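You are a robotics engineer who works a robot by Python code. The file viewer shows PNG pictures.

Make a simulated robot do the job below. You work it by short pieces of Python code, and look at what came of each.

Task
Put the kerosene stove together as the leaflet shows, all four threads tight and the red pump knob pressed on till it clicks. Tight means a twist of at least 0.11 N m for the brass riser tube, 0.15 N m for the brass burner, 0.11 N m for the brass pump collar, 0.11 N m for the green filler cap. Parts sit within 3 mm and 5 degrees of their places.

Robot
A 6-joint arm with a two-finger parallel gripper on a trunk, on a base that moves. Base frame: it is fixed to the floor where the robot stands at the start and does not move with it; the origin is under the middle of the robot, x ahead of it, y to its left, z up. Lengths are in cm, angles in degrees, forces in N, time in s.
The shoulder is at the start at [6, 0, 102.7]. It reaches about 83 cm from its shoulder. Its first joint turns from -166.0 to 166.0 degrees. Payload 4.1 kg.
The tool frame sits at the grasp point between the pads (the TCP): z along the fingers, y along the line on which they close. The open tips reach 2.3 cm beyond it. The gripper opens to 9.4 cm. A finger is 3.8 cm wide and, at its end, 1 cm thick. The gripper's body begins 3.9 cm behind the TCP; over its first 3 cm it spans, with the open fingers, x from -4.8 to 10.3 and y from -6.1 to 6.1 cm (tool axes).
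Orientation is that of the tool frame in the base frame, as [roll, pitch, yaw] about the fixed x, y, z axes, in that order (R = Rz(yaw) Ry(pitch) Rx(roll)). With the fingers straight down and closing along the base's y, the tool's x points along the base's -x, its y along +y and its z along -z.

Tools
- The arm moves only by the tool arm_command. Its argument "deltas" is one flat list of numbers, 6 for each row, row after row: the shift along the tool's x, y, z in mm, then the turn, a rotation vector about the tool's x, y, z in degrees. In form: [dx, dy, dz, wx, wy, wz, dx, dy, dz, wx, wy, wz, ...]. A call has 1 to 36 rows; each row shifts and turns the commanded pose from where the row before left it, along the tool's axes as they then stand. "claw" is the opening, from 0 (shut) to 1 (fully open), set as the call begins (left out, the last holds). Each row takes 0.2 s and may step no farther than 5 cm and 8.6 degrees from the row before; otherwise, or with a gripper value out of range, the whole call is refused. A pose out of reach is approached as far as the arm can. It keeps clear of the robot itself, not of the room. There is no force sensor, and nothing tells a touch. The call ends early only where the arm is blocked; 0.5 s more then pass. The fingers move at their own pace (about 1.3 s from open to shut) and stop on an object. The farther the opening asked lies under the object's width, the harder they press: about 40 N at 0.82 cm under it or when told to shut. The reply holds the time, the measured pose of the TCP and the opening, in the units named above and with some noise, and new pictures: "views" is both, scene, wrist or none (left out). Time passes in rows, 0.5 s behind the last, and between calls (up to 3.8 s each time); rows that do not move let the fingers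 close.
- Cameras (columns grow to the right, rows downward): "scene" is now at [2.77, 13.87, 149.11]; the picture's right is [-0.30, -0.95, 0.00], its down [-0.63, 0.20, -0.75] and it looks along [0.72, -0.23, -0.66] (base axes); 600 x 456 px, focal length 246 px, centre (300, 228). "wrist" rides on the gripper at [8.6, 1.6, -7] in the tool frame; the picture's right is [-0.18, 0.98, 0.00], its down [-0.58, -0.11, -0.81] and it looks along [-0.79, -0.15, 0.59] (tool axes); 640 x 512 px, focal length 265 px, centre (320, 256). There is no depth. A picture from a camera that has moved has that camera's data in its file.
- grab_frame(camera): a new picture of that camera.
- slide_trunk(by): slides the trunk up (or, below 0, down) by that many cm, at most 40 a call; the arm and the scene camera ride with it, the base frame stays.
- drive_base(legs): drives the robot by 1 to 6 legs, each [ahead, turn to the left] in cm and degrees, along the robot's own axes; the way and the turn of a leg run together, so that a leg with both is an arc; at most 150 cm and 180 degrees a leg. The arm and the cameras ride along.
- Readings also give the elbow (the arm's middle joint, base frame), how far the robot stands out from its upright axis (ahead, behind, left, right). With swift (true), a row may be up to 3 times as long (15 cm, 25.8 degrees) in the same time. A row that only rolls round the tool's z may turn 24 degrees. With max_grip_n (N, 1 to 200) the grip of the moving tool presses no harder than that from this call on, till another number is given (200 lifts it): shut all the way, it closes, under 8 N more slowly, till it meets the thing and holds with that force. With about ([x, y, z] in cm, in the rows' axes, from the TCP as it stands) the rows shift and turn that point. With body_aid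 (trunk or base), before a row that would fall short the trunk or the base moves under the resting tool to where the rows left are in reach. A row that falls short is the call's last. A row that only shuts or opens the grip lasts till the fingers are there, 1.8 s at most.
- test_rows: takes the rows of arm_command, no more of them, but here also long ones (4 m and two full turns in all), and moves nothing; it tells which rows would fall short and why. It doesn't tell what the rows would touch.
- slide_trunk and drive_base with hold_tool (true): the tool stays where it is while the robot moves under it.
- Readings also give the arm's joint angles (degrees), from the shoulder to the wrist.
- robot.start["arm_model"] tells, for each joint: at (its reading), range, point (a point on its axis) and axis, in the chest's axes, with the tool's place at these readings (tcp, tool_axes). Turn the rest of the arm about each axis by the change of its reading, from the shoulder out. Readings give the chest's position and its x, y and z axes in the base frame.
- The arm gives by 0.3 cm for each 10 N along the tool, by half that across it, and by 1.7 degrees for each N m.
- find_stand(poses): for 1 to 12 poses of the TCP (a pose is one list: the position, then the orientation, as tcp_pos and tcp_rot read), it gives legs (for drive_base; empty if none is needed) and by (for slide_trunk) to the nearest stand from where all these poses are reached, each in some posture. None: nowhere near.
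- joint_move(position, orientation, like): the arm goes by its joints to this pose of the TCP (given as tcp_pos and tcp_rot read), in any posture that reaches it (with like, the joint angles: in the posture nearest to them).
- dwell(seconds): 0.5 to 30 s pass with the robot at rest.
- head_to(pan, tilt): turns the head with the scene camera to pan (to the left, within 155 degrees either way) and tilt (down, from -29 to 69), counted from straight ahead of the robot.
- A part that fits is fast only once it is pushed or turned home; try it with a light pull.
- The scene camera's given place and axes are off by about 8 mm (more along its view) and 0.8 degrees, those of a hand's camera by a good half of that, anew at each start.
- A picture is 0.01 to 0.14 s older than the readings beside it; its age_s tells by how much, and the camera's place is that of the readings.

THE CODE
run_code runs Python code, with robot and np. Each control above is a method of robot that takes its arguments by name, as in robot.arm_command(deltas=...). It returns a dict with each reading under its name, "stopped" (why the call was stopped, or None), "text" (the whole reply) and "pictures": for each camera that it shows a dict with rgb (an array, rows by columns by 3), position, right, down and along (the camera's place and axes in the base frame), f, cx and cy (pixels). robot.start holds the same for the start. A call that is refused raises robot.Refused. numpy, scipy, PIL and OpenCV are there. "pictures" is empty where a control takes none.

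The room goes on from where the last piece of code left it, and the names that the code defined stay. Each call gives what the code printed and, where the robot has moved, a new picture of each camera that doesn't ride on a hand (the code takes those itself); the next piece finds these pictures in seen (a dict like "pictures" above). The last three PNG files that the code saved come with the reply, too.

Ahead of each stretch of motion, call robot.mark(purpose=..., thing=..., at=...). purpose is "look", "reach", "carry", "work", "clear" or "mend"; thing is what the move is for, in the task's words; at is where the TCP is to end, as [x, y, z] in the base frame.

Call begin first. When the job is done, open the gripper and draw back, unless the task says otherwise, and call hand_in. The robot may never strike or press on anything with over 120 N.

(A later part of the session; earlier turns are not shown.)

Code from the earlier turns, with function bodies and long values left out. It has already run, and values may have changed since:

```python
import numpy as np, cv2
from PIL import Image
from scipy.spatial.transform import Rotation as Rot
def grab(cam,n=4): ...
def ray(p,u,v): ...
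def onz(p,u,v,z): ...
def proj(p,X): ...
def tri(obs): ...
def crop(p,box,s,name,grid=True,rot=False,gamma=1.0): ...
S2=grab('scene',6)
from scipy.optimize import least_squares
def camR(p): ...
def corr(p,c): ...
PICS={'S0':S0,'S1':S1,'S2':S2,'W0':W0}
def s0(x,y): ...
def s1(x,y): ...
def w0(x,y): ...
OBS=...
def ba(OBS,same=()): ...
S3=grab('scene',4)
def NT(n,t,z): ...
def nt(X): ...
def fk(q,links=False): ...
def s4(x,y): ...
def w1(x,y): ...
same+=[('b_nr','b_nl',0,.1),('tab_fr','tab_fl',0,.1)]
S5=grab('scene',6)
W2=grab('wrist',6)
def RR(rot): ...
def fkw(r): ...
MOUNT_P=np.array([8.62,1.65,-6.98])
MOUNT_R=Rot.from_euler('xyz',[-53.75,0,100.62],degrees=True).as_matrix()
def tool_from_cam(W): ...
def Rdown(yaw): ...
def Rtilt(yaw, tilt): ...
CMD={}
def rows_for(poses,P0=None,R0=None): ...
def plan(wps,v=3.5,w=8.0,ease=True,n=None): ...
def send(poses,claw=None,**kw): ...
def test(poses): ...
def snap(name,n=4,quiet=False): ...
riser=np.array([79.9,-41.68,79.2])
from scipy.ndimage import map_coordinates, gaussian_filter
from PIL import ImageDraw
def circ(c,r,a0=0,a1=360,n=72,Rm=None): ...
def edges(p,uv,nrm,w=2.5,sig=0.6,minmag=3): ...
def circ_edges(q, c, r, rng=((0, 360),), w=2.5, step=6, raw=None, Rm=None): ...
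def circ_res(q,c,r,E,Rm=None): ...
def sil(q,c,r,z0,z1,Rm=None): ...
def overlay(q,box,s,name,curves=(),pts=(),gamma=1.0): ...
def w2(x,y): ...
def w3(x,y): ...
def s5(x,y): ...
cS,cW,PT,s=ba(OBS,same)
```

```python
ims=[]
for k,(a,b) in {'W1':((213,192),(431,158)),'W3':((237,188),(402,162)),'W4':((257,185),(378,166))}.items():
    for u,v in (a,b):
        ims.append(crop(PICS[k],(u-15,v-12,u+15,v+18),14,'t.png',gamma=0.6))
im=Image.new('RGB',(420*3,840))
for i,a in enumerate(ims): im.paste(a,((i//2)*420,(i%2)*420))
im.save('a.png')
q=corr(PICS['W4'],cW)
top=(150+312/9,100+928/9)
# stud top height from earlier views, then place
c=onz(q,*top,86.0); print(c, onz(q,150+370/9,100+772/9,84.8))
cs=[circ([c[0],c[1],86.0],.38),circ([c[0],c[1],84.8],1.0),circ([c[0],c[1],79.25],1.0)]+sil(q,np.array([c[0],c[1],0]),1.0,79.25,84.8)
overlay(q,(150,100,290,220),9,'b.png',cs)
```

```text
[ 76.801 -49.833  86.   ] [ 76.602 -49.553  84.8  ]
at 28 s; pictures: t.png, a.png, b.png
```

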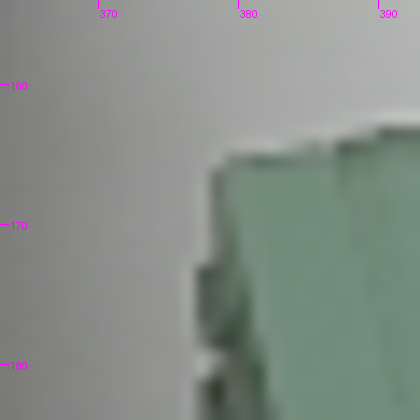

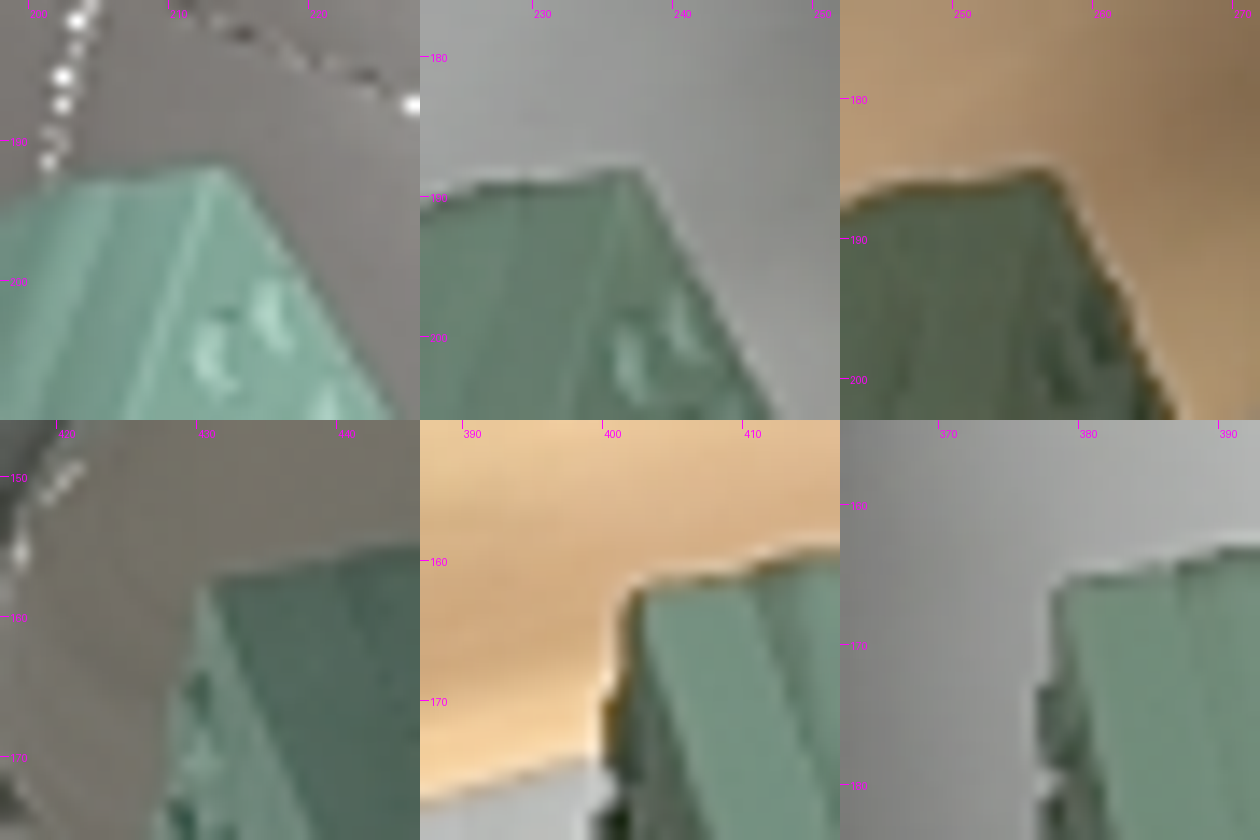

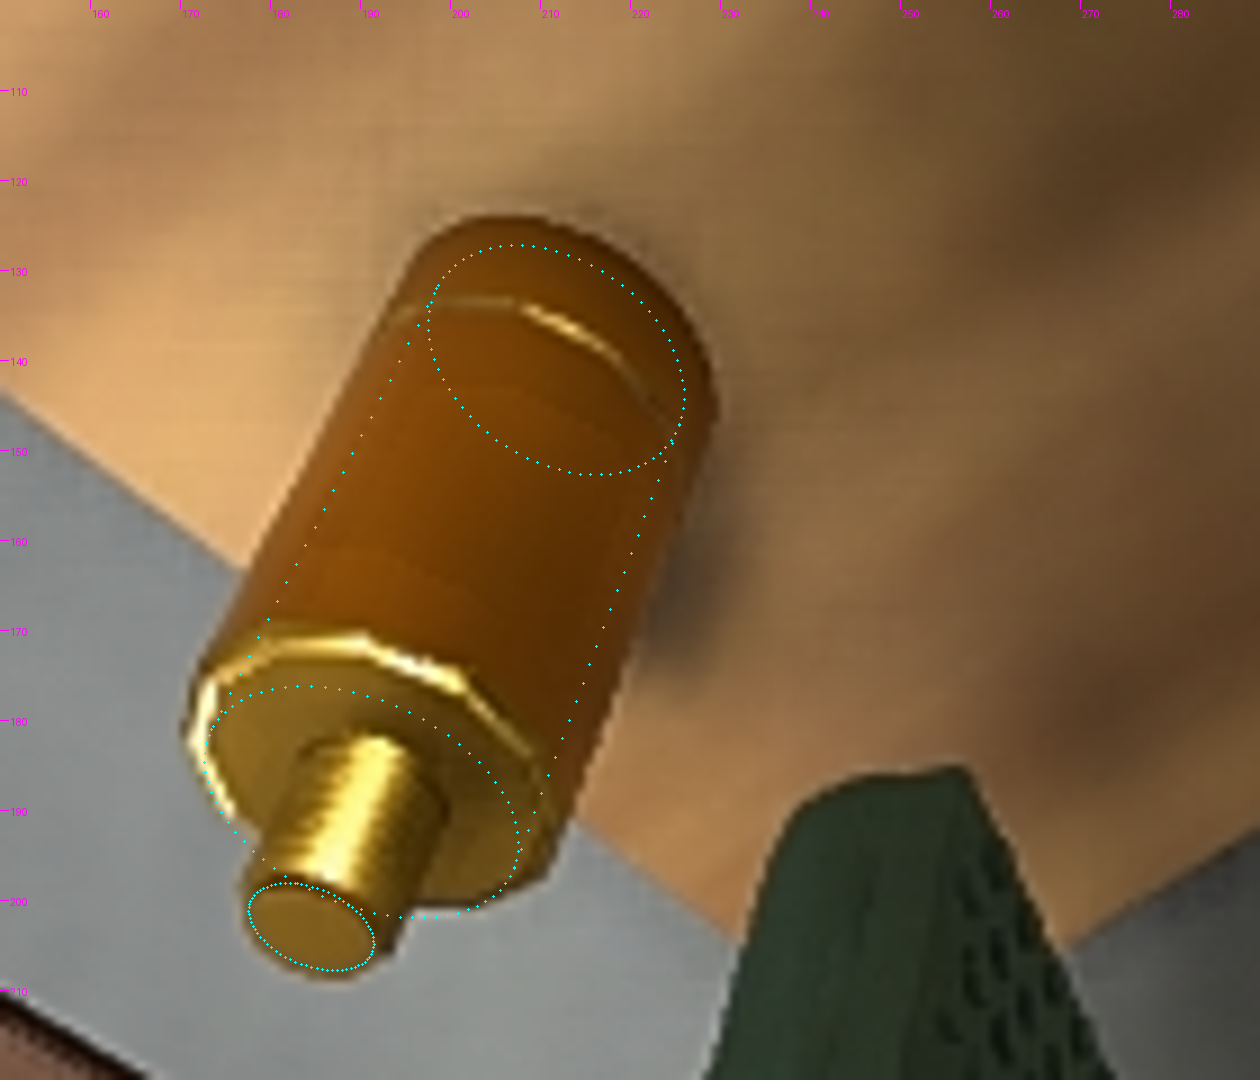

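```python
PARTS={}
def addpart(name,xy,circles): PARTS[name]=dict(xy=np.array(xy[:2],float),c={k:list(v) for k,v in circles.items()},obs={},spec=[],pri=[])
def C3(name,cn): P=PARTS[name]; return np.r_[P['xy'],P['c'][cn][0]],P['c'][cn][1]
def cam(k): return corr(PICS[k],cW if k[0]=='W' else cS)
def extract(name,w=2.5):
    P=PARTS[name]; P['obs']={}
    for k,cn,rng in P['spec']:
        c,r=C3(name,cn); P['obs'][(k,cn)]=circ_edges(cam(k),c,r,rng,w=w,raw=PICS[k])
def fitpart(name,ws=(3,2,1.2),show=True):
    P=PARTS[name]; cns=list(P['c'])
    for w in ws:
        extract(name,w); cams={k:cam(k) for k,_ in P['obs']}
        x0=np.r_[P['xy'],np.ravel([P['c'][c] for c in cns])]
        def res(x):
            r=[circ_res(cams[k],np.r_[x[:2],x[2+2*cns.index(cn)]],x[3+2*cns.index(cn)],E)/0.3 for (k,cn),E in P['obs'].items()]
            return np.r_[np.concatenate(r),[(x[2+2*cns.index(cn)+j]-v)/sg*3 for cn,j,v,sg in P['pri']],(x-x0)/2]
        s=least_squares(res,x0,loss='soft_l1'); P['xy']=s.x[:2]
        for i,c in enumerate(cns): P['c'][c]=list(s.x[2+2*i:4+2*i])
    if show: print(name,P['xy'],{c:np.round(v,3).tolist() for c,v in P['c'].items()},'med px',round(0.3*np.median(np.abs(s.fun)),3))
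def showpart(name,keys,fn,size=520,gamma=0.8,pad=10,pts=True):
    P=PARTS[name]; ims=[]
    for k in keys:
        q=cam(k); cs=[circ(*C3(name,cn),n=48) for cn in P['c']]; uv=proj(q,np.concatenate(cs))
        m=(uv.min(0)+uv.max(0))/2; h=int((uv.max(0)-uv.min(0)).max()/2+pad); sc=max(1,int(size/(2*h)))
        ims.append(overlay(q,(int(m[0])-h,int(m[1])-h,int(m[0])+h,int(m[1])+h),sc,'/tmp/t.png',cs,[E for (kk,cn),E in P['obs'].items() if kk==k and pts],gamma=gamma))
    im=Image.new('RGB',(sum(i.width for i in ims),max(i.height for i in ims))); x=0
    for i in ims: im.paste(i,(x,0)); x+=i.width
    im.save(fn)
ALL=((0,360),); NEAR=((-70,70),); FAR=((110,250),)
addpart('ring',[68.9,-51.53],{'top':[81.3,2.15],'bot':[79.25,2.15],'hole':[79.5,1.6]})
PARTS['ring']['spec']=[(k,'top',((100,260),)) for k in('W0','W2','W3','W4')]+[(k,'bot',NEAR) for k in('W0','W2','W3','W4')]
showpart('ring',['W2','W3','W4'],'a.png')
g=np.array([PT[k] for k in('g1','g2','g3')]); print(g.mean(0),np.linalg.norm(g-g.mean(0),axis=1))
addpart('grate',g.mean(0),{'out':[79.9,9.05],'in':[79.9,7.95]})
showpart('grate',['W2','W3'],'b.png',size=800)
```

```text
[ 64.397 -38.203  79.942] [8.529 8.517 8.539]
at 28 s; pictures: a.png, t.png, b.png
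```

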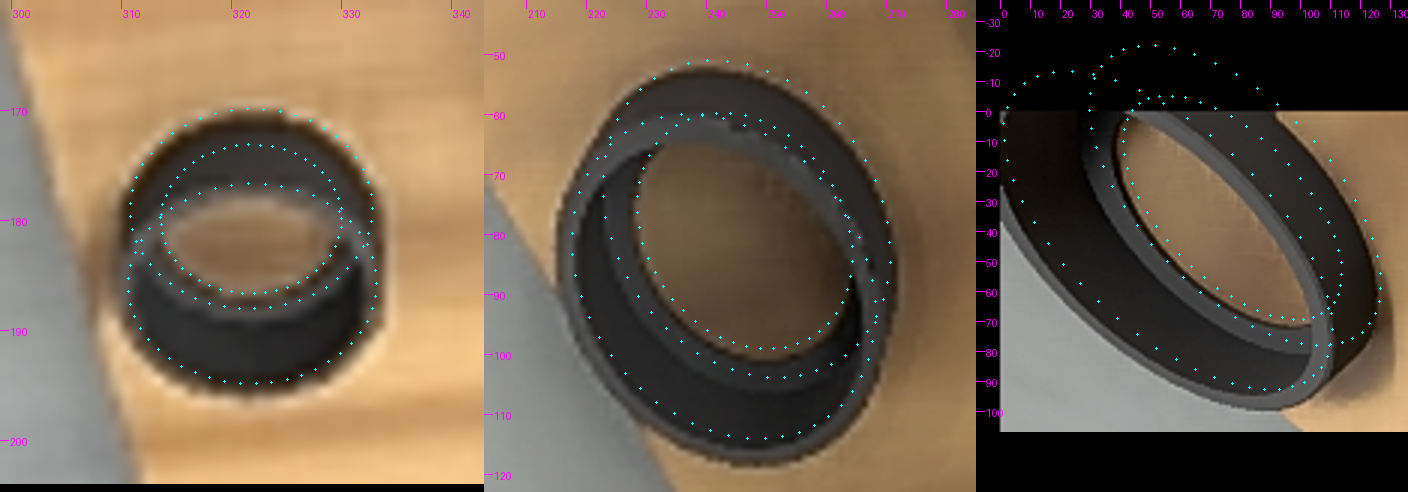

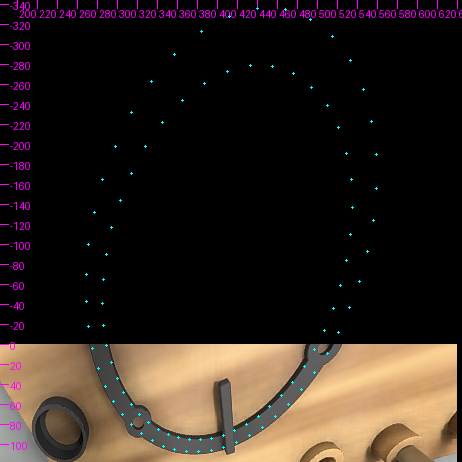

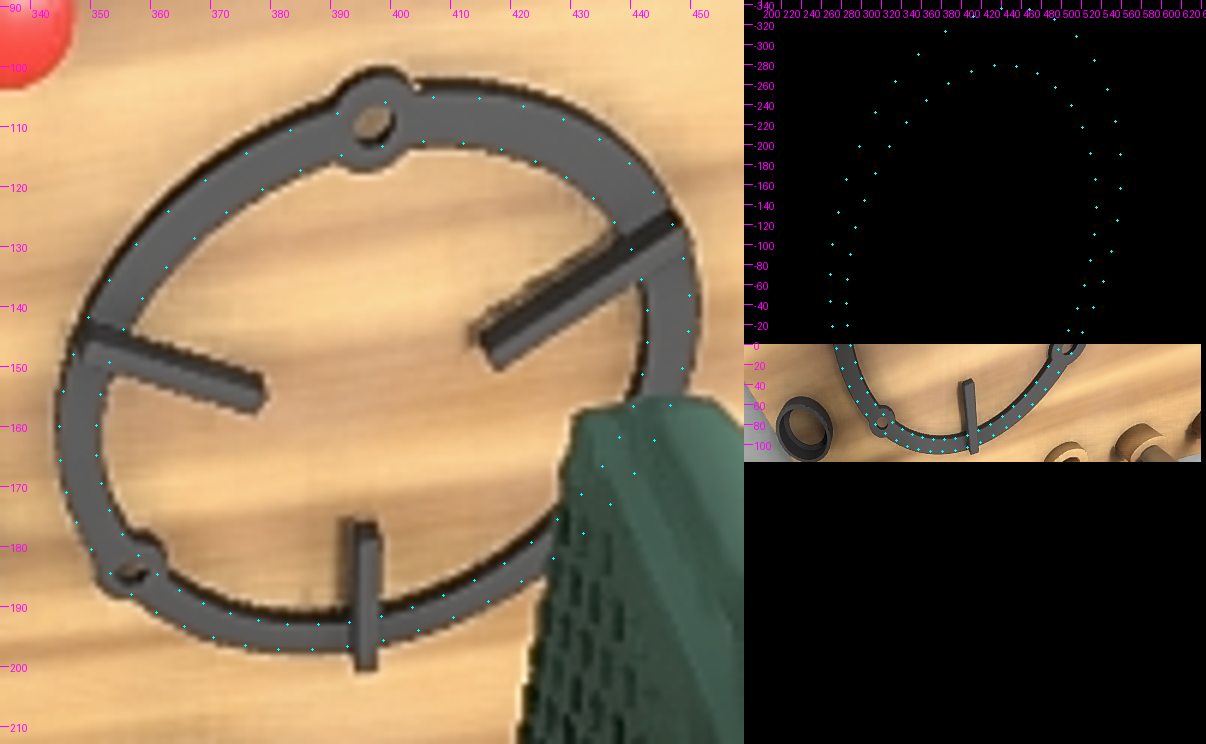

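```python
PARTS['ring']['c']={'top':[81.35,2.28],'bot':[79.3,2.1],'hole':[79.3,1.62]}; PARTS['ring']['xy']+=[0.1,0]
PARTS['ring']['spec']+=[(k,'hole',((130,230),)) for k in('W3','W4')]
fitpart('ring',ws=(4,2.5,1.5))
PARTS['grate']['c']={'out':[79.9,9.2],'in':[79.9,7.9]}
PARTS['grate']['spec']=[(k,'out',((110,250),)) for k in('W0','W2','W3')]+[(k,'in',((-70,70),)) for k in('W0','W2')]
fitpart('grate')
FING=[(9.42,(214.3,191.8),(430.2,157.6)),(7.08,(237.6,188.1),(401.4,162.0)),(5.22,(257.6,185.1),(378.1,165.4))]
def toolcam(c): return corr(dict(position=MOUNT_P,right=MOUNT_R[:,0],down=MOUNT_R[:,1],along=MOUNT_R[:,2],f=265.,cx=320.,cy=256.),c)
def gba(parts,pointw=0.5,usepts=True):
    global cW,cS,PT
    names=list(OBS) if usepts else []
    X0=np.array([PT[n] if n in PT else tri([(cam(a),u,v) for a,u,v in OBS[n]])[0] for n in names]).ravel()
    pv=[np.r_[PARTS[n]['xy'],np.ravel(list(PARTS[n]['c'].values()))] for n in parts]
    keys=sorted({a for n in names for a,_,_ in OBS[n]}|{k for n in parts for k,_ in PARTS[n]['obs']})
    light={k:{a:PICS[k][a] for a in('position','right','down','along','f','cx','cy')} for k in keys}
    x0=np.r_[cS,cW,1.9,2.3,0.04,X0,np.concatenate(pv)]
    def res(x):
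        P={k:corr(p,x[6:12] if k[0]=='W' else x[:6]) for k,p in light.items()}
        X=x[15:15+len(X0)].reshape(-1,3); r=[]
        for n,Xi in zip(names,X):
            for a,u,v in OBS[n]: r+=list((proj(P[a],Xi)-[u,v])/(pointw if a[0]=='W' else 1.5*pointw))
        r+=list(x[:3]/0.6)+list(x[3:6]/[0.6,0.6,1.0])+list(x[6:9]/0.35)+list(x[9:12]/[0.3,0.3,0.5])
        if usepts:
            for a,b,dz,s_ in same: r.append((X[names.index(a),2]-X[names.index(b),2]-dz)/s_)
        tc=toolcam(x[6:12])
        for o,a,b in FING:
            r+=list((proj(tc,[x[12],-o/2-x[14],x[13]])-a)/0.6)+list((proj(tc,[x[12],o/2+x[14],x[13]])-b)/0.6)
        r+=[(x[12]-1.9)/0.2,(x[13]-2.3)/0.08,(x[14]-0.04)/0.05]
        i=15+len(X0); rr=[np.array(r)]
        for n,v in zip(parts,pv):
            y=x[i:i+len(v)]; i+=len(v); cns=list(PARTS[n]['c'])
            for (k,cn),E in PARTS[n]['obs'].items():
                if len(E): rr.append(circ_res(P[k],np.r_[y[:2],y[2+2*cns.index(cn)]],y[3+2*cns.index(cn)],E)/0.5)
            rr.append((y-v)/2); rr.append(np.array([(y[2+2*cns.index(cn)+j]-vv)/sg for cn,j,vv,sg in PARTS[n]['pri']]))
        return np.concatenate(rr)
    s=least_squares(res,x0,loss='soft_l1',max_nfev=15); x=s.x
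    cS,cW=x[:6],x[6:12]; PT.update(dict(zip(names,x[15:15+len(X0)].reshape(-1,3)))); i=15+len(X0)
    for n,v in zip(parts,pv):
        y=x[i:i+len(v)]; i+=len(v); PARTS[n]['xy']=y[:2]
        for j,c in enumerate(PARTS[n]['c']): PARTS[n]['c'][c]=list(y[2+2*j:4+2*j])
    C=np.linalg.pinv(s.jac.T@s.jac); tc=toolcam(cW)
    print('cW',cW,'sd',np.sqrt(np.diag(C))[6:12],'cam in tool',tc['position'],'finger',x[12:15],'rms',np.sqrt(np.mean(s.fun**2)))
OBS['ring']=OBS['ring'][:3]; OBS['red']=OBS['red'][:3]
gba(['ring','grate'])
fitpart('ring',ws=(1.5,)); fitpart('grate',ws=(1.5,))
print({k:PT[k] for k in('b_nl','b_fr','riser','rod')})
q=cam('W4'); c=onz(q,*top,PT['riser'][2]); zb=PT['b_fr'][2]
addpart('riser',c,{'stud':[PT['riser'][2],0.4],'bot':[zb,1.2],'sh':[84.5,1.2]})
PARTS['riser']['spec']=[('W4','stud',((-60,60),)),('W4','bot',((-80,80),)),('W4','sh',((90,130),(230,270)))]
PARTS['riser']['pri']=[('stud',0,PT['riser'][2],0.05),('bot',0,zb,0.05)]
fitpart('riser'); showpart('riser',['W4'],'a.png',size=900)
```

```text
ring [ 68.952 -51.577] {'top': [81.31, 2.447], 'bot': [79.656, 2.256], 'hole': [79.714, 1.57]} med px 0.233
grate [ 64.274 -38.204] {'out': [80.091, 9.324], 'in': [80.263, 7.798]} med px 0.083
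cW [-0.053  0.267  0.193 -0.257  0.128 -0.478] sd [0.034 0.035 0.055 0.023 0.092 0.092] cam in tool [ 8.971  1.454 -7.366] finger [1.864 2.283 0.074] rms 0.5914993707037012
ring [ 68.863 -51.523] {'top': [81.088, 2.454], 'bot': [79.445, 2.258], 'hole': [79.452, 1.599]} med px 0.144
grate [ 64.183 -38.167] {'out': [79.995, 9.28], 'in': [80.115, 7.799]} med px 0.121
{'b_nl': array([ 41.539, -10.638,  79.169]), 'b_fr': array([ 84.171, -52.403,  79.242]), 'riser': array([ 79.76 , -41.845,  85.763]), 'rod': array([ 76.419, -27.415,  88.295])}
riser [ 76.673 -49.657] {'stud': [85.768, 0.335], 'bot': [79.239, 1.254], 'sh': [84.386, 1.169]} med px 0.081
at 28 s; pictures: t.png, a.png
```

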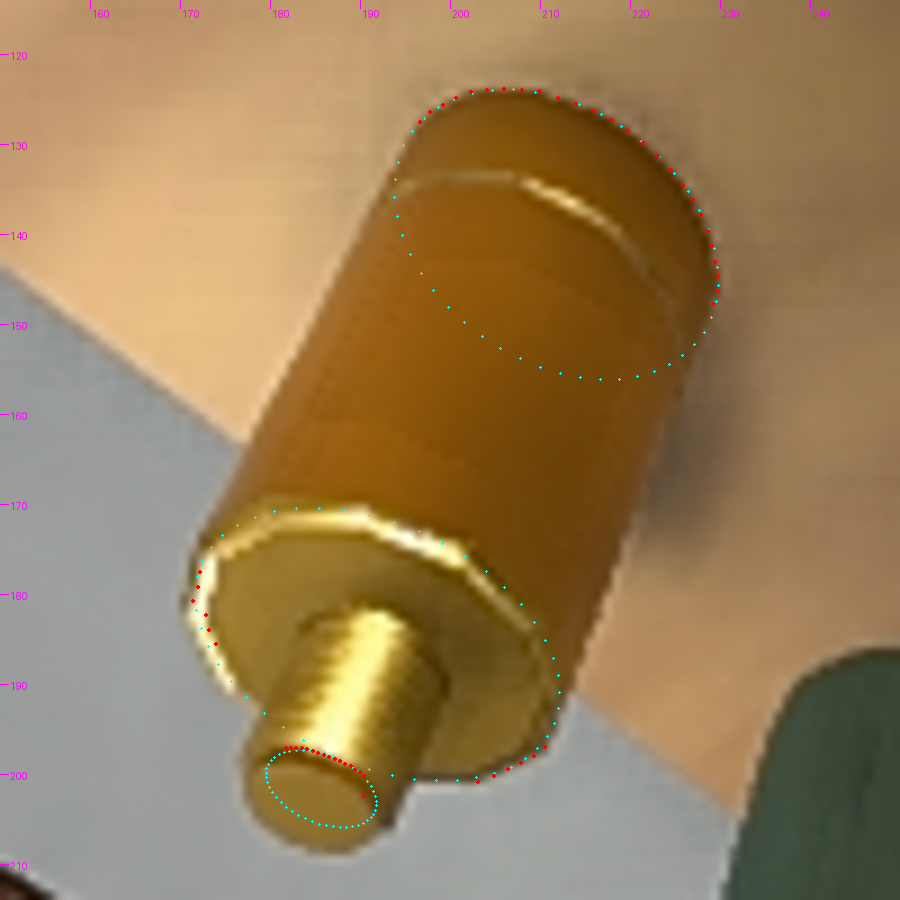

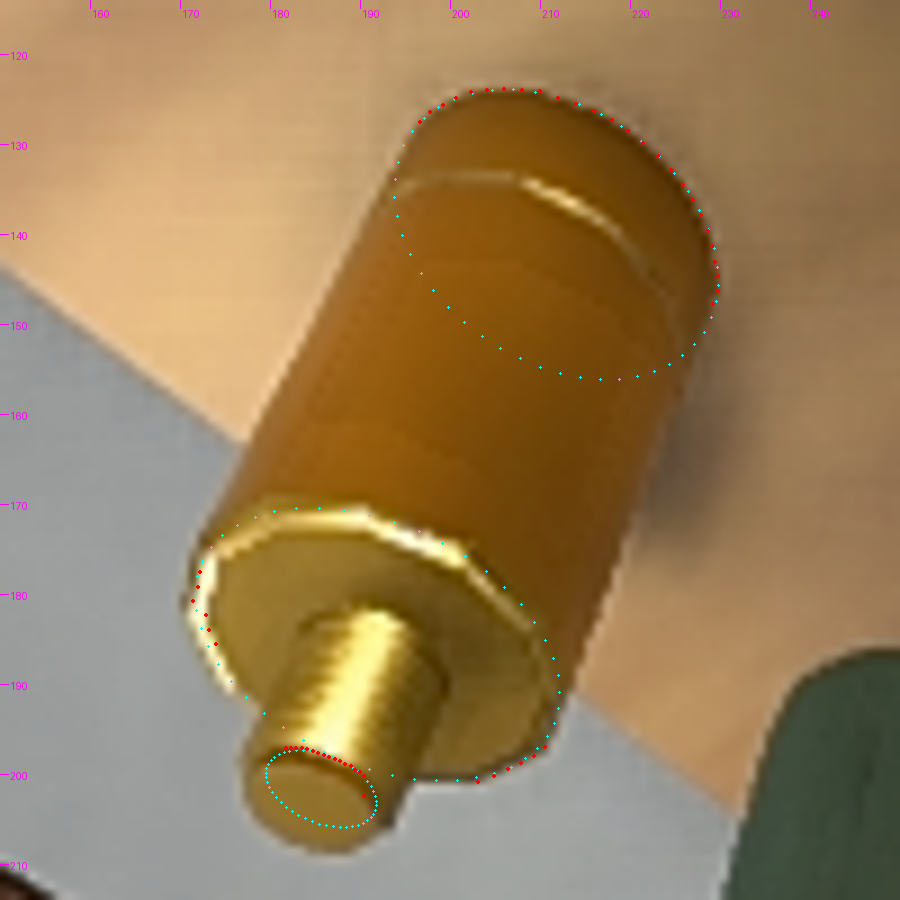

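```python
q=cam('W4'); c=np.r_[PARTS['riser']['xy'],0]
angs=[np.degrees(np.arctan2(*(onz(q,u,v,84.45)-c)[[1,0]])) for u,v in ((173.3,175.3),(180,171),(190.5,171),(201,175.5),(209,183.5))]
print(angs,np.array(angs)%30)
a0=np.degrees(np.angle(np.mean(np.exp(1j*np.radians(angs)*12))))/12
yaw=a0+15+30*np.round((160-a0-15)/30); print(a0,yaw)
ps=plan([(c+[0.2,0.8,89.6],Rdown(yaw)),(c+[0,0,87.5],None),(c+[0,0,84.3],None)],v=2.2); test(ps)
robot.mark(purpose='reach',thing='brass riser tube',at=list(c+[0,0,84.3]))
r=send(ps); W=snap('W5')
PARTS['riser']['c']['stud'][1]=0.42
showpart('riser',['W5'],'a.png',size=900)
```

```text
[np.float64(-166.0971122074637), np.float64(164.46796686016123), np.float64(135.37123579952612), np.float64(107.52433572100254), np.float64(76.20151203423258)] [13.903 14.468 15.371 17.524 16.202]
-14.511829532856163 150.48817046714385
every row is in reach
W5 cmd [ 76.673 -49.657  84.3  ] q [32.6, 67.9, 0.0, 43.7, 0.1, 68.5, 5.4] open 5.22 chest [13.26, -25.04, 102.71] [-45.7, 13.3] t 30.2
  cam-cmd [-0.036 -0.154  0.138] [ 0.14   0.067 -0.137]  tcp-cmd [-0.003 -0.263  0.08 ] [ 0.087 -0.049 -0.088]  fk-cmd [-0.069 -0.211  0.073] [ 0.125  0.054 -0.07 ]
at 30 s; pictures: scene, t.png, a.png
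```

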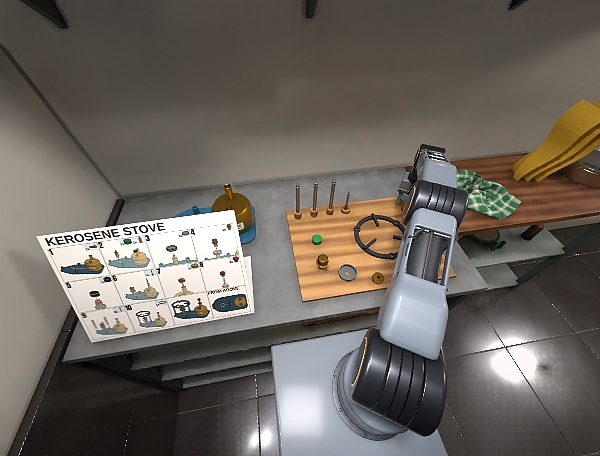

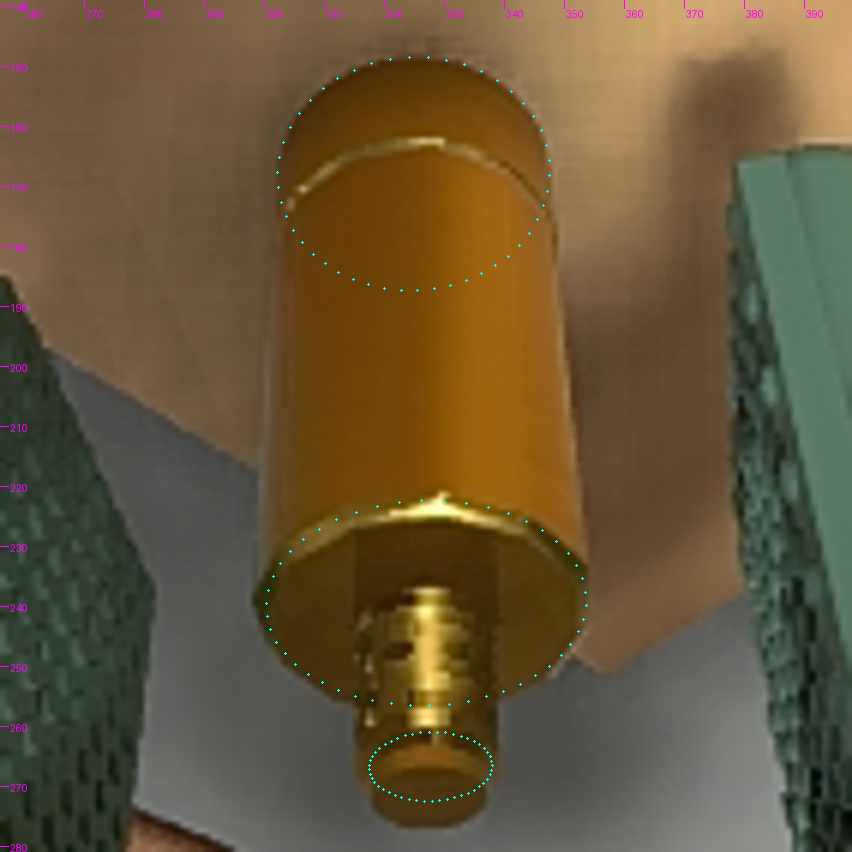

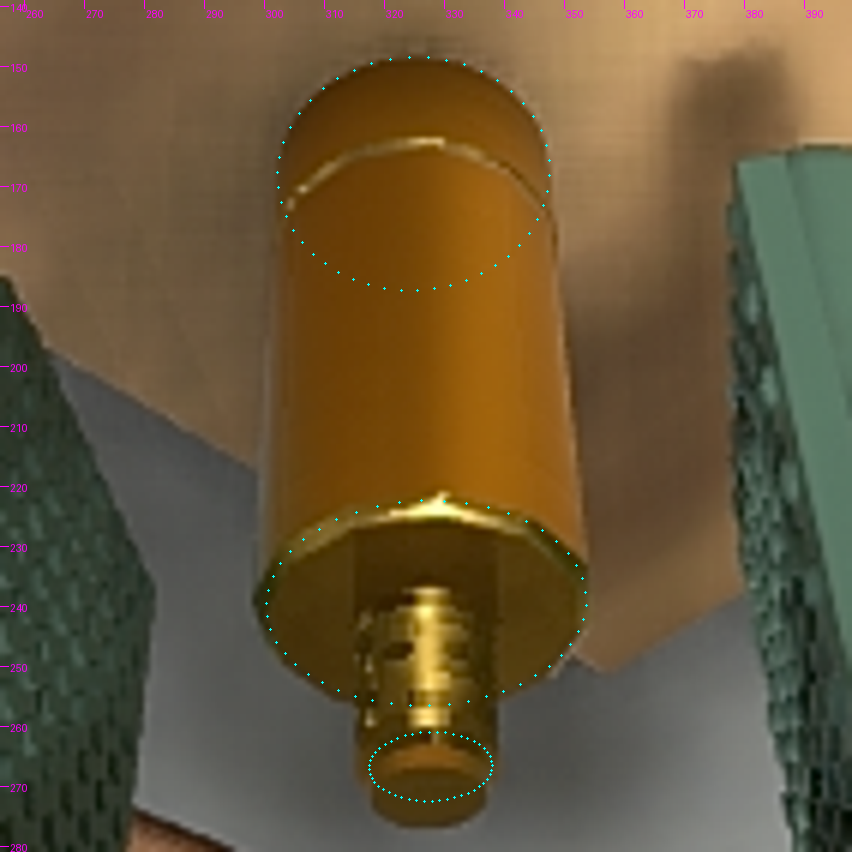

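```python
r=send([(CMD['P']+[0.04,0.15,0],CMD['R'])]*2+[(CMD['P']+[0.04,0.15,0],CMD['R'])]*5,claw=0,max_grip_n=30); W=snap('W6')
showpart('riser',['W5','W6'],'a.png',size=700)
```

```text
W6 cmd [ 76.713 -49.507  84.3  ] q [32.5, 67.8, 0.0, 44.0, 0.0, 68.4, 5.6] open 2.39 chest [13.26, -25.04, 102.71] [-45.7, 13.3] t 31.7
  cam-cmd [-0.168 -0.054 -0.035] [ 0.019  0.113 -0.095]  tcp-cmd [-0.133 -0.343 -0.01 ] [-0.     0.    -0.088]  fk-cmd [-0.148 -0.256  0.006] [ 0.081  0.189 -0.134]
at 32 s; pictures: scene, t.png, a.png
```

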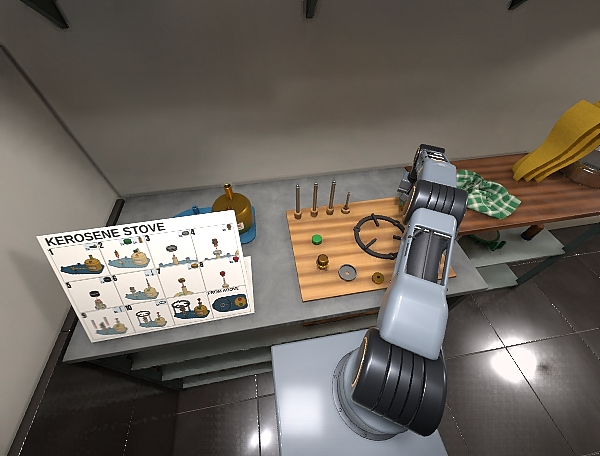

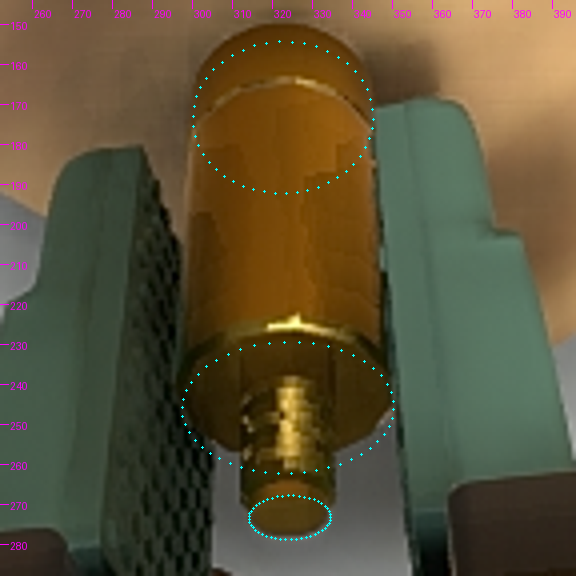

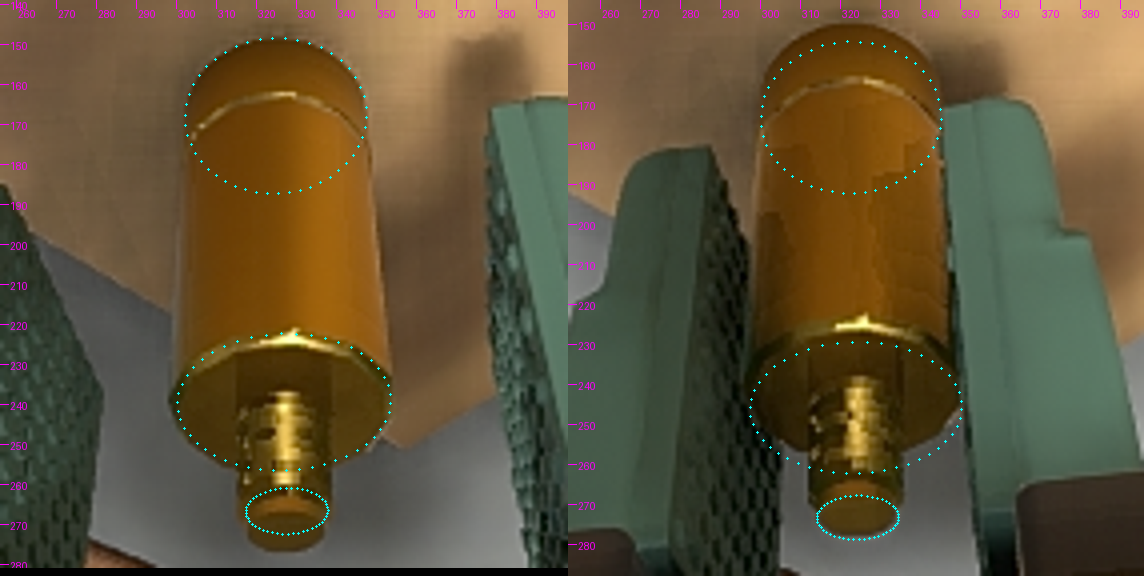

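```python
print('counter',[nt(onz(corr(S3,cS),u,v,0)) for u,v in ((432,207),(418,150),(404,86))], nt(onz(corr(S2,cS),130,420,0)))
robot.mark(purpose='carry',thing='brass riser tube',at=list(NT(72.5,19.9,86)))
r=robot.slide_trunk(by=13.2); print(r['text']); CMD['r']=r; CMD['P']=CMD['P']+[0,0,13.2]
W=snap('W7')
Pt=NT(54,-27,116); ps=plan([(CMD['P']+[-5,2,9],Rdown(160)),(Pt,Rdown(189))],v=4.5); test(ps)
r=send(ps); W=snap('W8')
crop(W,(0,0,640,330),2,'a.png')
```

```text
counter [array([ -88.094, -119.849,    0.   ]), array([ -87.919, -187.391,    0.   ]), array([ -89.632, -305.582,    0.   ])] [-87.106  16.41    0.   ]
time_s: 33.8
tcp_pos: [76.67, -49.79, 97.53]
tcp_rot: [-180.0, 0.0, 150.4]
opening: 2.39
joint angles: [32.5, 67.8, 0.0, 44.0, 0.1, 68.2, 5.5]
elbow: [46.9, -36.51, 124.47]
trunk travel left (down, up): [-58.9, 0.1]
robot x, y, heading: [13.44, -25.47, 8.5]
stands out: [64.2, 26.0, 27.5, 39.2]
chest position: [13.35, -25.17, 115.99]
chest axes: [[0.9891, 0.147, 0.0], [-0.147, 0.9891, 0.0001], [0.0, 0.0, 1.0]]
head pan, tilt: [-10.0, 50.0]
W7 cmd [ 76.713 -49.507  97.5  ] q [32.5, 67.8, 0.0, 44.0, 0.1, 68.2, 5.5] open 2.39 chest [13.35, -25.17, 115.99] [-58.9, 0.1] t 33.8
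  cam-cmd [-0.074 -0.21  -0.095] [ 0.056 -0.001 -0.095]  tcp-cmd [-0.043 -0.283  0.03 ] [-0.     0.    -0.088]  fk-cmd [ 0.01  -0.385  0.082] [ 0.087 -0.031 -0.071]
every row is in reach
W8 cmd [ 57.559 -18.22  116.   ] q [-0.2, 6.9, 0.0, 111.8, -0.2, 61.4, 0.0] open 2.39 chest [13.34, -25.17, 115.99] [-58.9, 0.1] t 37.0
  cam-cmd [-0.025 -0.188 -0.158] [-0.219  0.06  -0.07 ]  tcp-cmd [-0.029 -0.26   0.   ] [-0.114  0.083  0.   ]  fk-cmd [-0.115 -0.322 -0.156] [-0.193  0.077 -0.254]
at 37 s; pictures: scene, a.png
```

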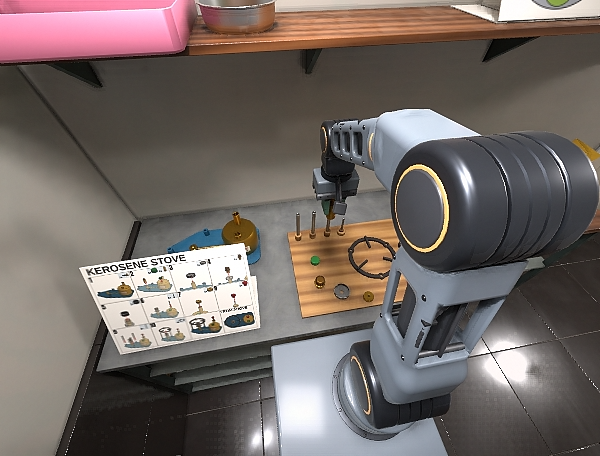

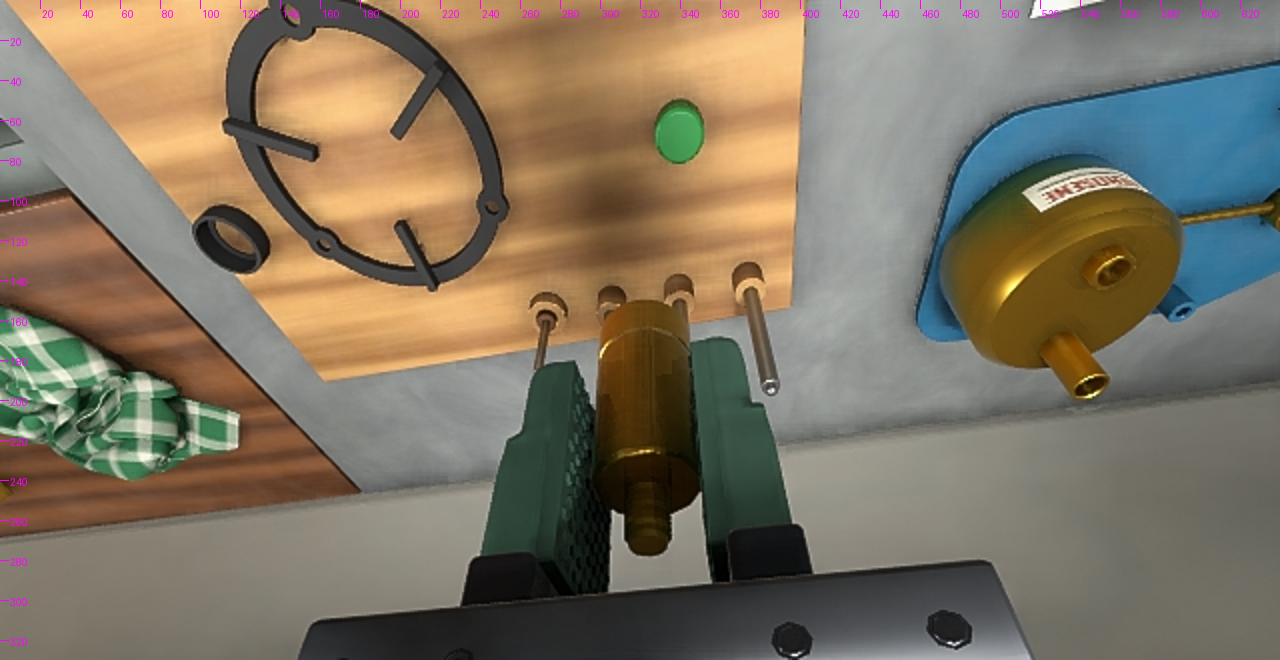

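```python
S6=grab('scene',6); PICS['S6']=S6
crop(S6,(150,195,280,285),10,'a.png'); crop(PICS['W8'],(440,20,640,220),6,'b.png')
```

```text
at 37 s; pictures: a.png, b.png
```

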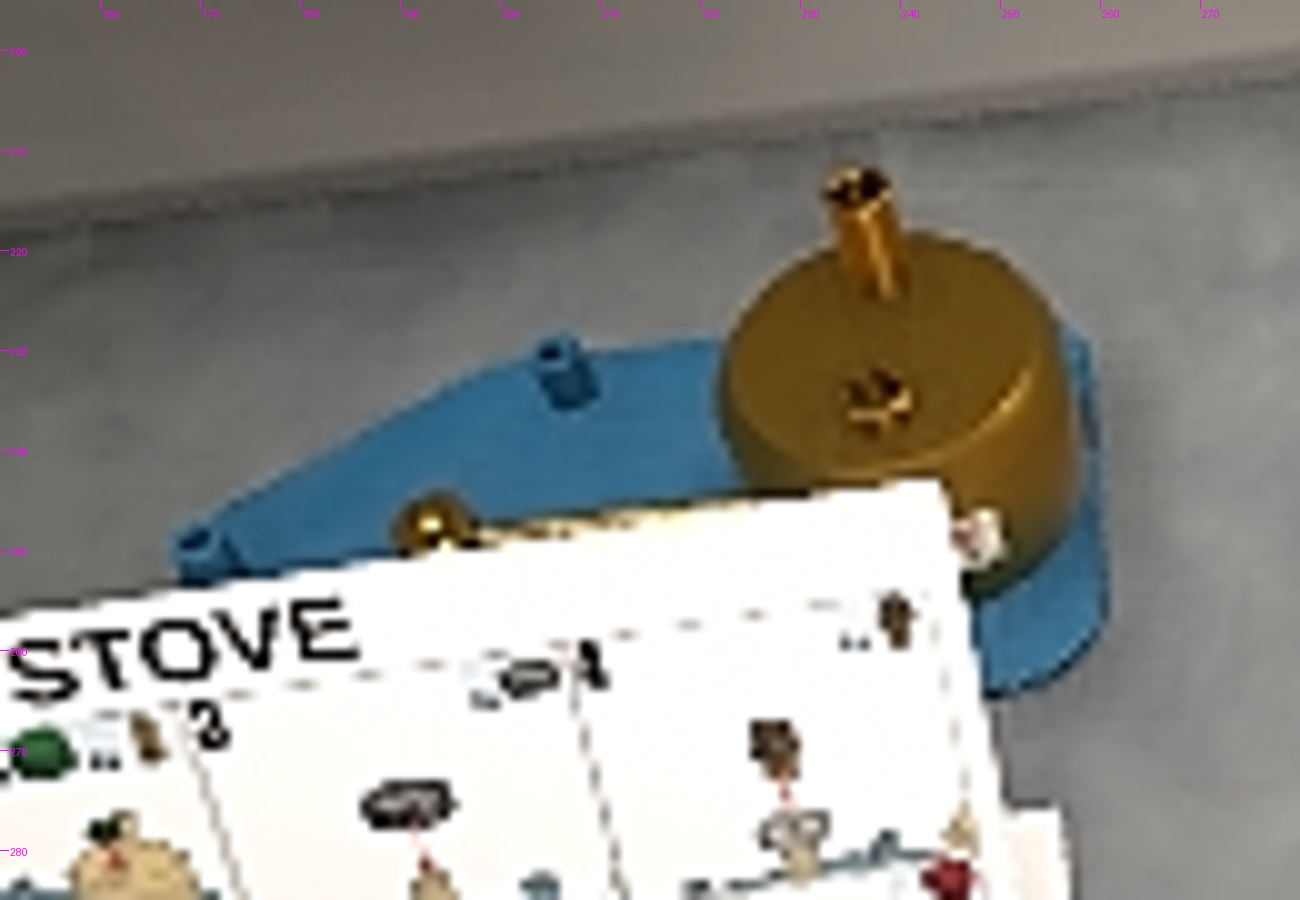

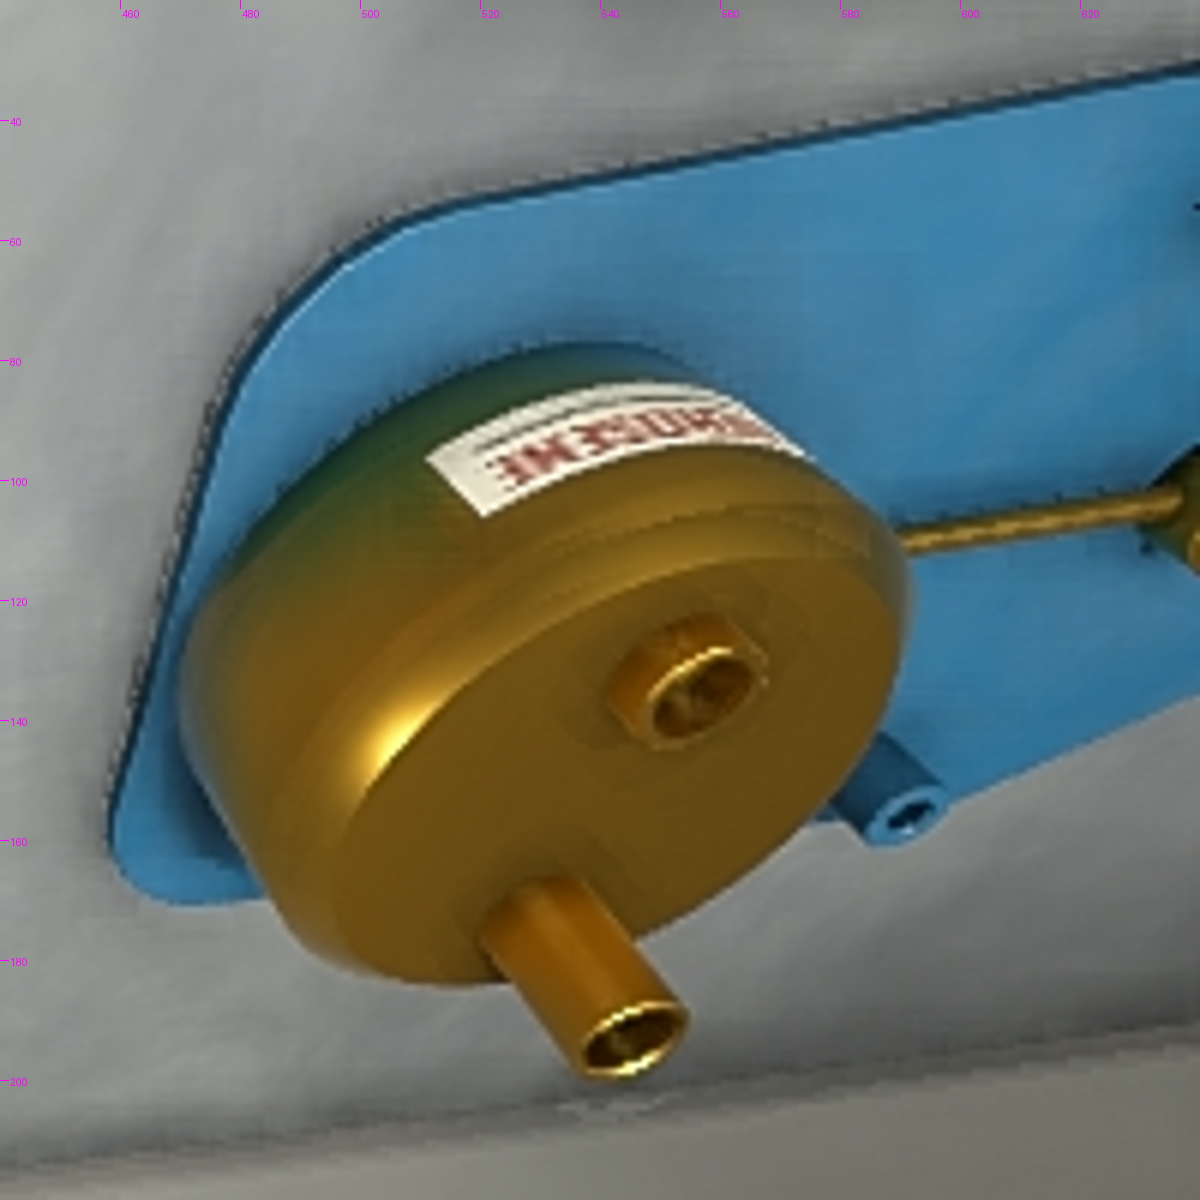

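```python
def T(obs): 
    X,e=tri([(cam(k),u,v) for k,u,v in obs]); print(X,nt(X),e); return X
def w8(x,y): return ('W8',440+x/6,20+y/6)
def s6(x,y): return ('S6',150+x/10,195+y/10)
pump=T([w8(630,1039),s6(857,188),('W0',480+437/5,30+1256/5)])
fill=T([w8(707,697),s6(874,387),('W0',480+452/5,30+1091/5)])
sockF=T([w8(906,815),s6(552,352),('W0',480+635/5,30+1027/5)])
sockL=onz(cam('S6'),*s6(197,543)[1:],sockF[2]); print(nt(sockL),np.linalg.norm(sockL-sockF))
boss=onz(cam('S6'),*s6(432,522)[1:],81.5); print(nt(boss))
def ik(P,R,chest,head,q0=(0,50,0,60,0,60,0)):
    A=Rot.from_euler('z',head,degrees=True).as_matrix(); Pl=A.T@(P-chest); Rl=A.T@R
    def res(x):
        p,r=fk([x[0],x[1],0,x[2],x[3],x[4],x[5]]); return np.r_[p-Pl,20*Rot.from_matrix(r.T@Rl).as_rotvec()]
    q0=list(q0); q0[0]=-np.degrees(np.arctan2(Pl[1],Pl[0]-6))
    s=least_squares(res,[q0[i] for i in(0,1,3,4,5,6)],bounds=([-164,-84,13,-164,-115,-400],[164,118,147,164,115,400])); x=s.x
    q=[x[0],x[1],0,x[2],x[3],x[4],x[5]]; L=fk(q,True)[2]@A.T+chest
    return np.array(q),np.linalg.norm(s.fun),L
def leafgap(L):
    pts=np.concatenate([np.linspace(L[a],L[b],30) for a,b in((1,3),(4,5),(3,4))]); N=np.array([nt(p) for p in pts])
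    dt=np.maximum(0,np.maximum(-3-N[:,1],N[:,1]-39)); return np.sqrt((N[:,0]-53.5)**2+(N[:,2]-104.9)**2+dt**2).min()
for t0 in(-6,-4,-2,2):
    ch=NT(9.5,t0,116)
    q,e,L=ik(NT(72.3,19.6,85.5),Rdown(189+20),ch,9); print(t0,q.round(1),round(e,2),'gap to forearm axis',round(leafgap(L),1))
```

```text
[74.466 13.043 93.778] [75.59   1.233 93.778] [array([0.2, 0.1]), array([-0.1,  0.2]), array([-0.4,  0.2])]
[68.082 12.305 90.016] [69.169  1.504 90.016] [array([-0.9,  0.2]), array([-0.2,  0.4]), array([-0. ,  0.7])]
[76.597 28.133 81.988] [80.055 15.805 81.988] [array([ 0.3, -0.1]), array([-0.1,  0.1]), array([-0.6,  0.3])]
[72.855 28.499 81.988] 14.593534870190197
[72.671 19.935 81.5  ]
-6 [-24.3  81.4   0.   39.    0.   59.6   4.3] 0.0 gap to forearm axis 8.7
-4 [-22.6  78.7   0.   44.4   0.   56.9   2.6] 0.0 gap to forearm axis 9.5
-2 [-20.8  76.6   0.   48.8   0.   54.6   0.8] 0.0 gap to forearm axis 10.0
2 [-17.2  73.3   0.   55.5   0.   51.2  -2.8] 0.0 gap to forearm axis 10.8
at 37 s; pictures: none, as the robot has not moved
```

```python
def base_nt(r):
    b=(np.array(r['robot x, y, heading'][:2])+np.array(r['chest position'][:2]))/2; A=np.array(r['chest axes'])
    return nt(np.r_[b,0])[:2],np.degrees(np.arctan2(A[0,1],A[0,0]))
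def best_pose(W):
    r=W['r']; Pc,Rc=tool_from_cam(W); Pf,Rf=fkw(r)
    return (Pc+Pf+np.array(r['tcp_pos']))/3, Rot.from_matrix([Rc,Rf,RR(r['tcp_rot'])]).mean().as_matrix()
r0=CMD['r']; b0,h0=base_nt(r0); print(b0,h0)
robot.mark(purpose='carry',thing='brass riser tube',at=list(NT(72.5,19.9,86)))
r=robot.drive_base(legs=[[-31.4,-89.4],[-5.0,90]]); b,h=base_nt(r); print(r['stopped'],b,h)
```

```text
[  9.264 -27.103] 8.447751711455966
None [-12.849  -4.065] 6.903987558355897
at 45 s; pictures: scene
```

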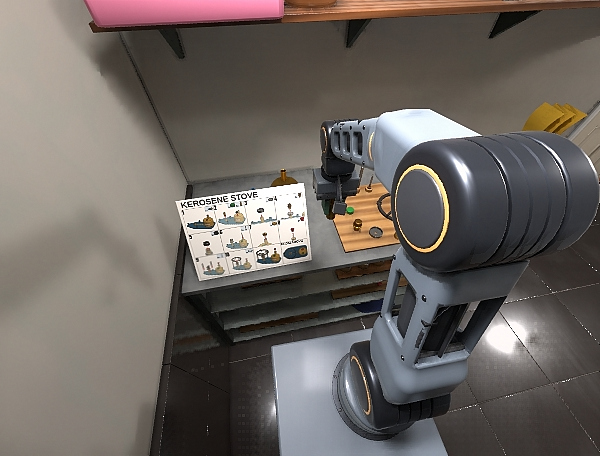

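```python
r=robot.drive_base(legs=[[22.4,2.1]]); b,h=base_nt(r); print(r['stopped'],b,h); print(r['text'])
# the commanded pose rides with the base
def rebase(r0,r1):
    b0,h0=base_nt(r0); b1,h1=base_nt(r1); A=Rot.from_euler('z',h1-h0,degrees=True).as_matrix()
    CMD['P']=NT(*b1,0)+A@(CMD['P']-NT(*b0,0)); CMD['R']=A@CMD['R']; CMD['r']=r1
rebase(r0,r)
W=snap('W9'); S7=grab('scene',6); PICS['S7']=S7
crop(W,(0,0,640,330),2,'a.png')
```

```text
None [ 9.568 -4.315] 8.864207910316463
time_s: 46.9
tcp_pos: [54.26, 4.08, 115.84]
tcp_rot: [-179.8, -0.1, -170.7]
opening: 2.39
joint angles: [-0.3, 6.8, 0.0, 111.8, -0.3, 61.4, 0.0]
elbow: [23.25, -0.69, 146.77]
trunk travel left (down, up): [-59.0, 0.0]
robot x, y, heading: [10.03, -2.74, 8.9]
stands out: [49.5, 26.3, 27.6, 26.8]
chest position: [10.22, -2.79, 115.97]
chest axes: [[0.9881, 0.1541, -0.0003], [-0.1541, 0.9881, 0.0], [0.0003, 0.0001, 1.0]]
head pan, tilt: [-10.0, 50.0]
W9 cmd [ 54.241   4.656 116.   ] q [-0.3, 6.8, 0.0, 111.8, -0.3, 61.4, 0.0] open 2.39 chest [10.22, -2.79, 115.97] [-59.0, 0.0] t 46.9
  cam-cmd [-0.024 -0.306 -0.207] [-0.249  0.052 -0.147]  tcp-cmd [ 0.019 -0.576 -0.16 ] [-0.214  0.066 -0.116]  fk-cmd [ 0.031 -0.457 -0.122] [-0.268 -0.021 -0.107]
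at 47 s; pictures: scene, a.png
```

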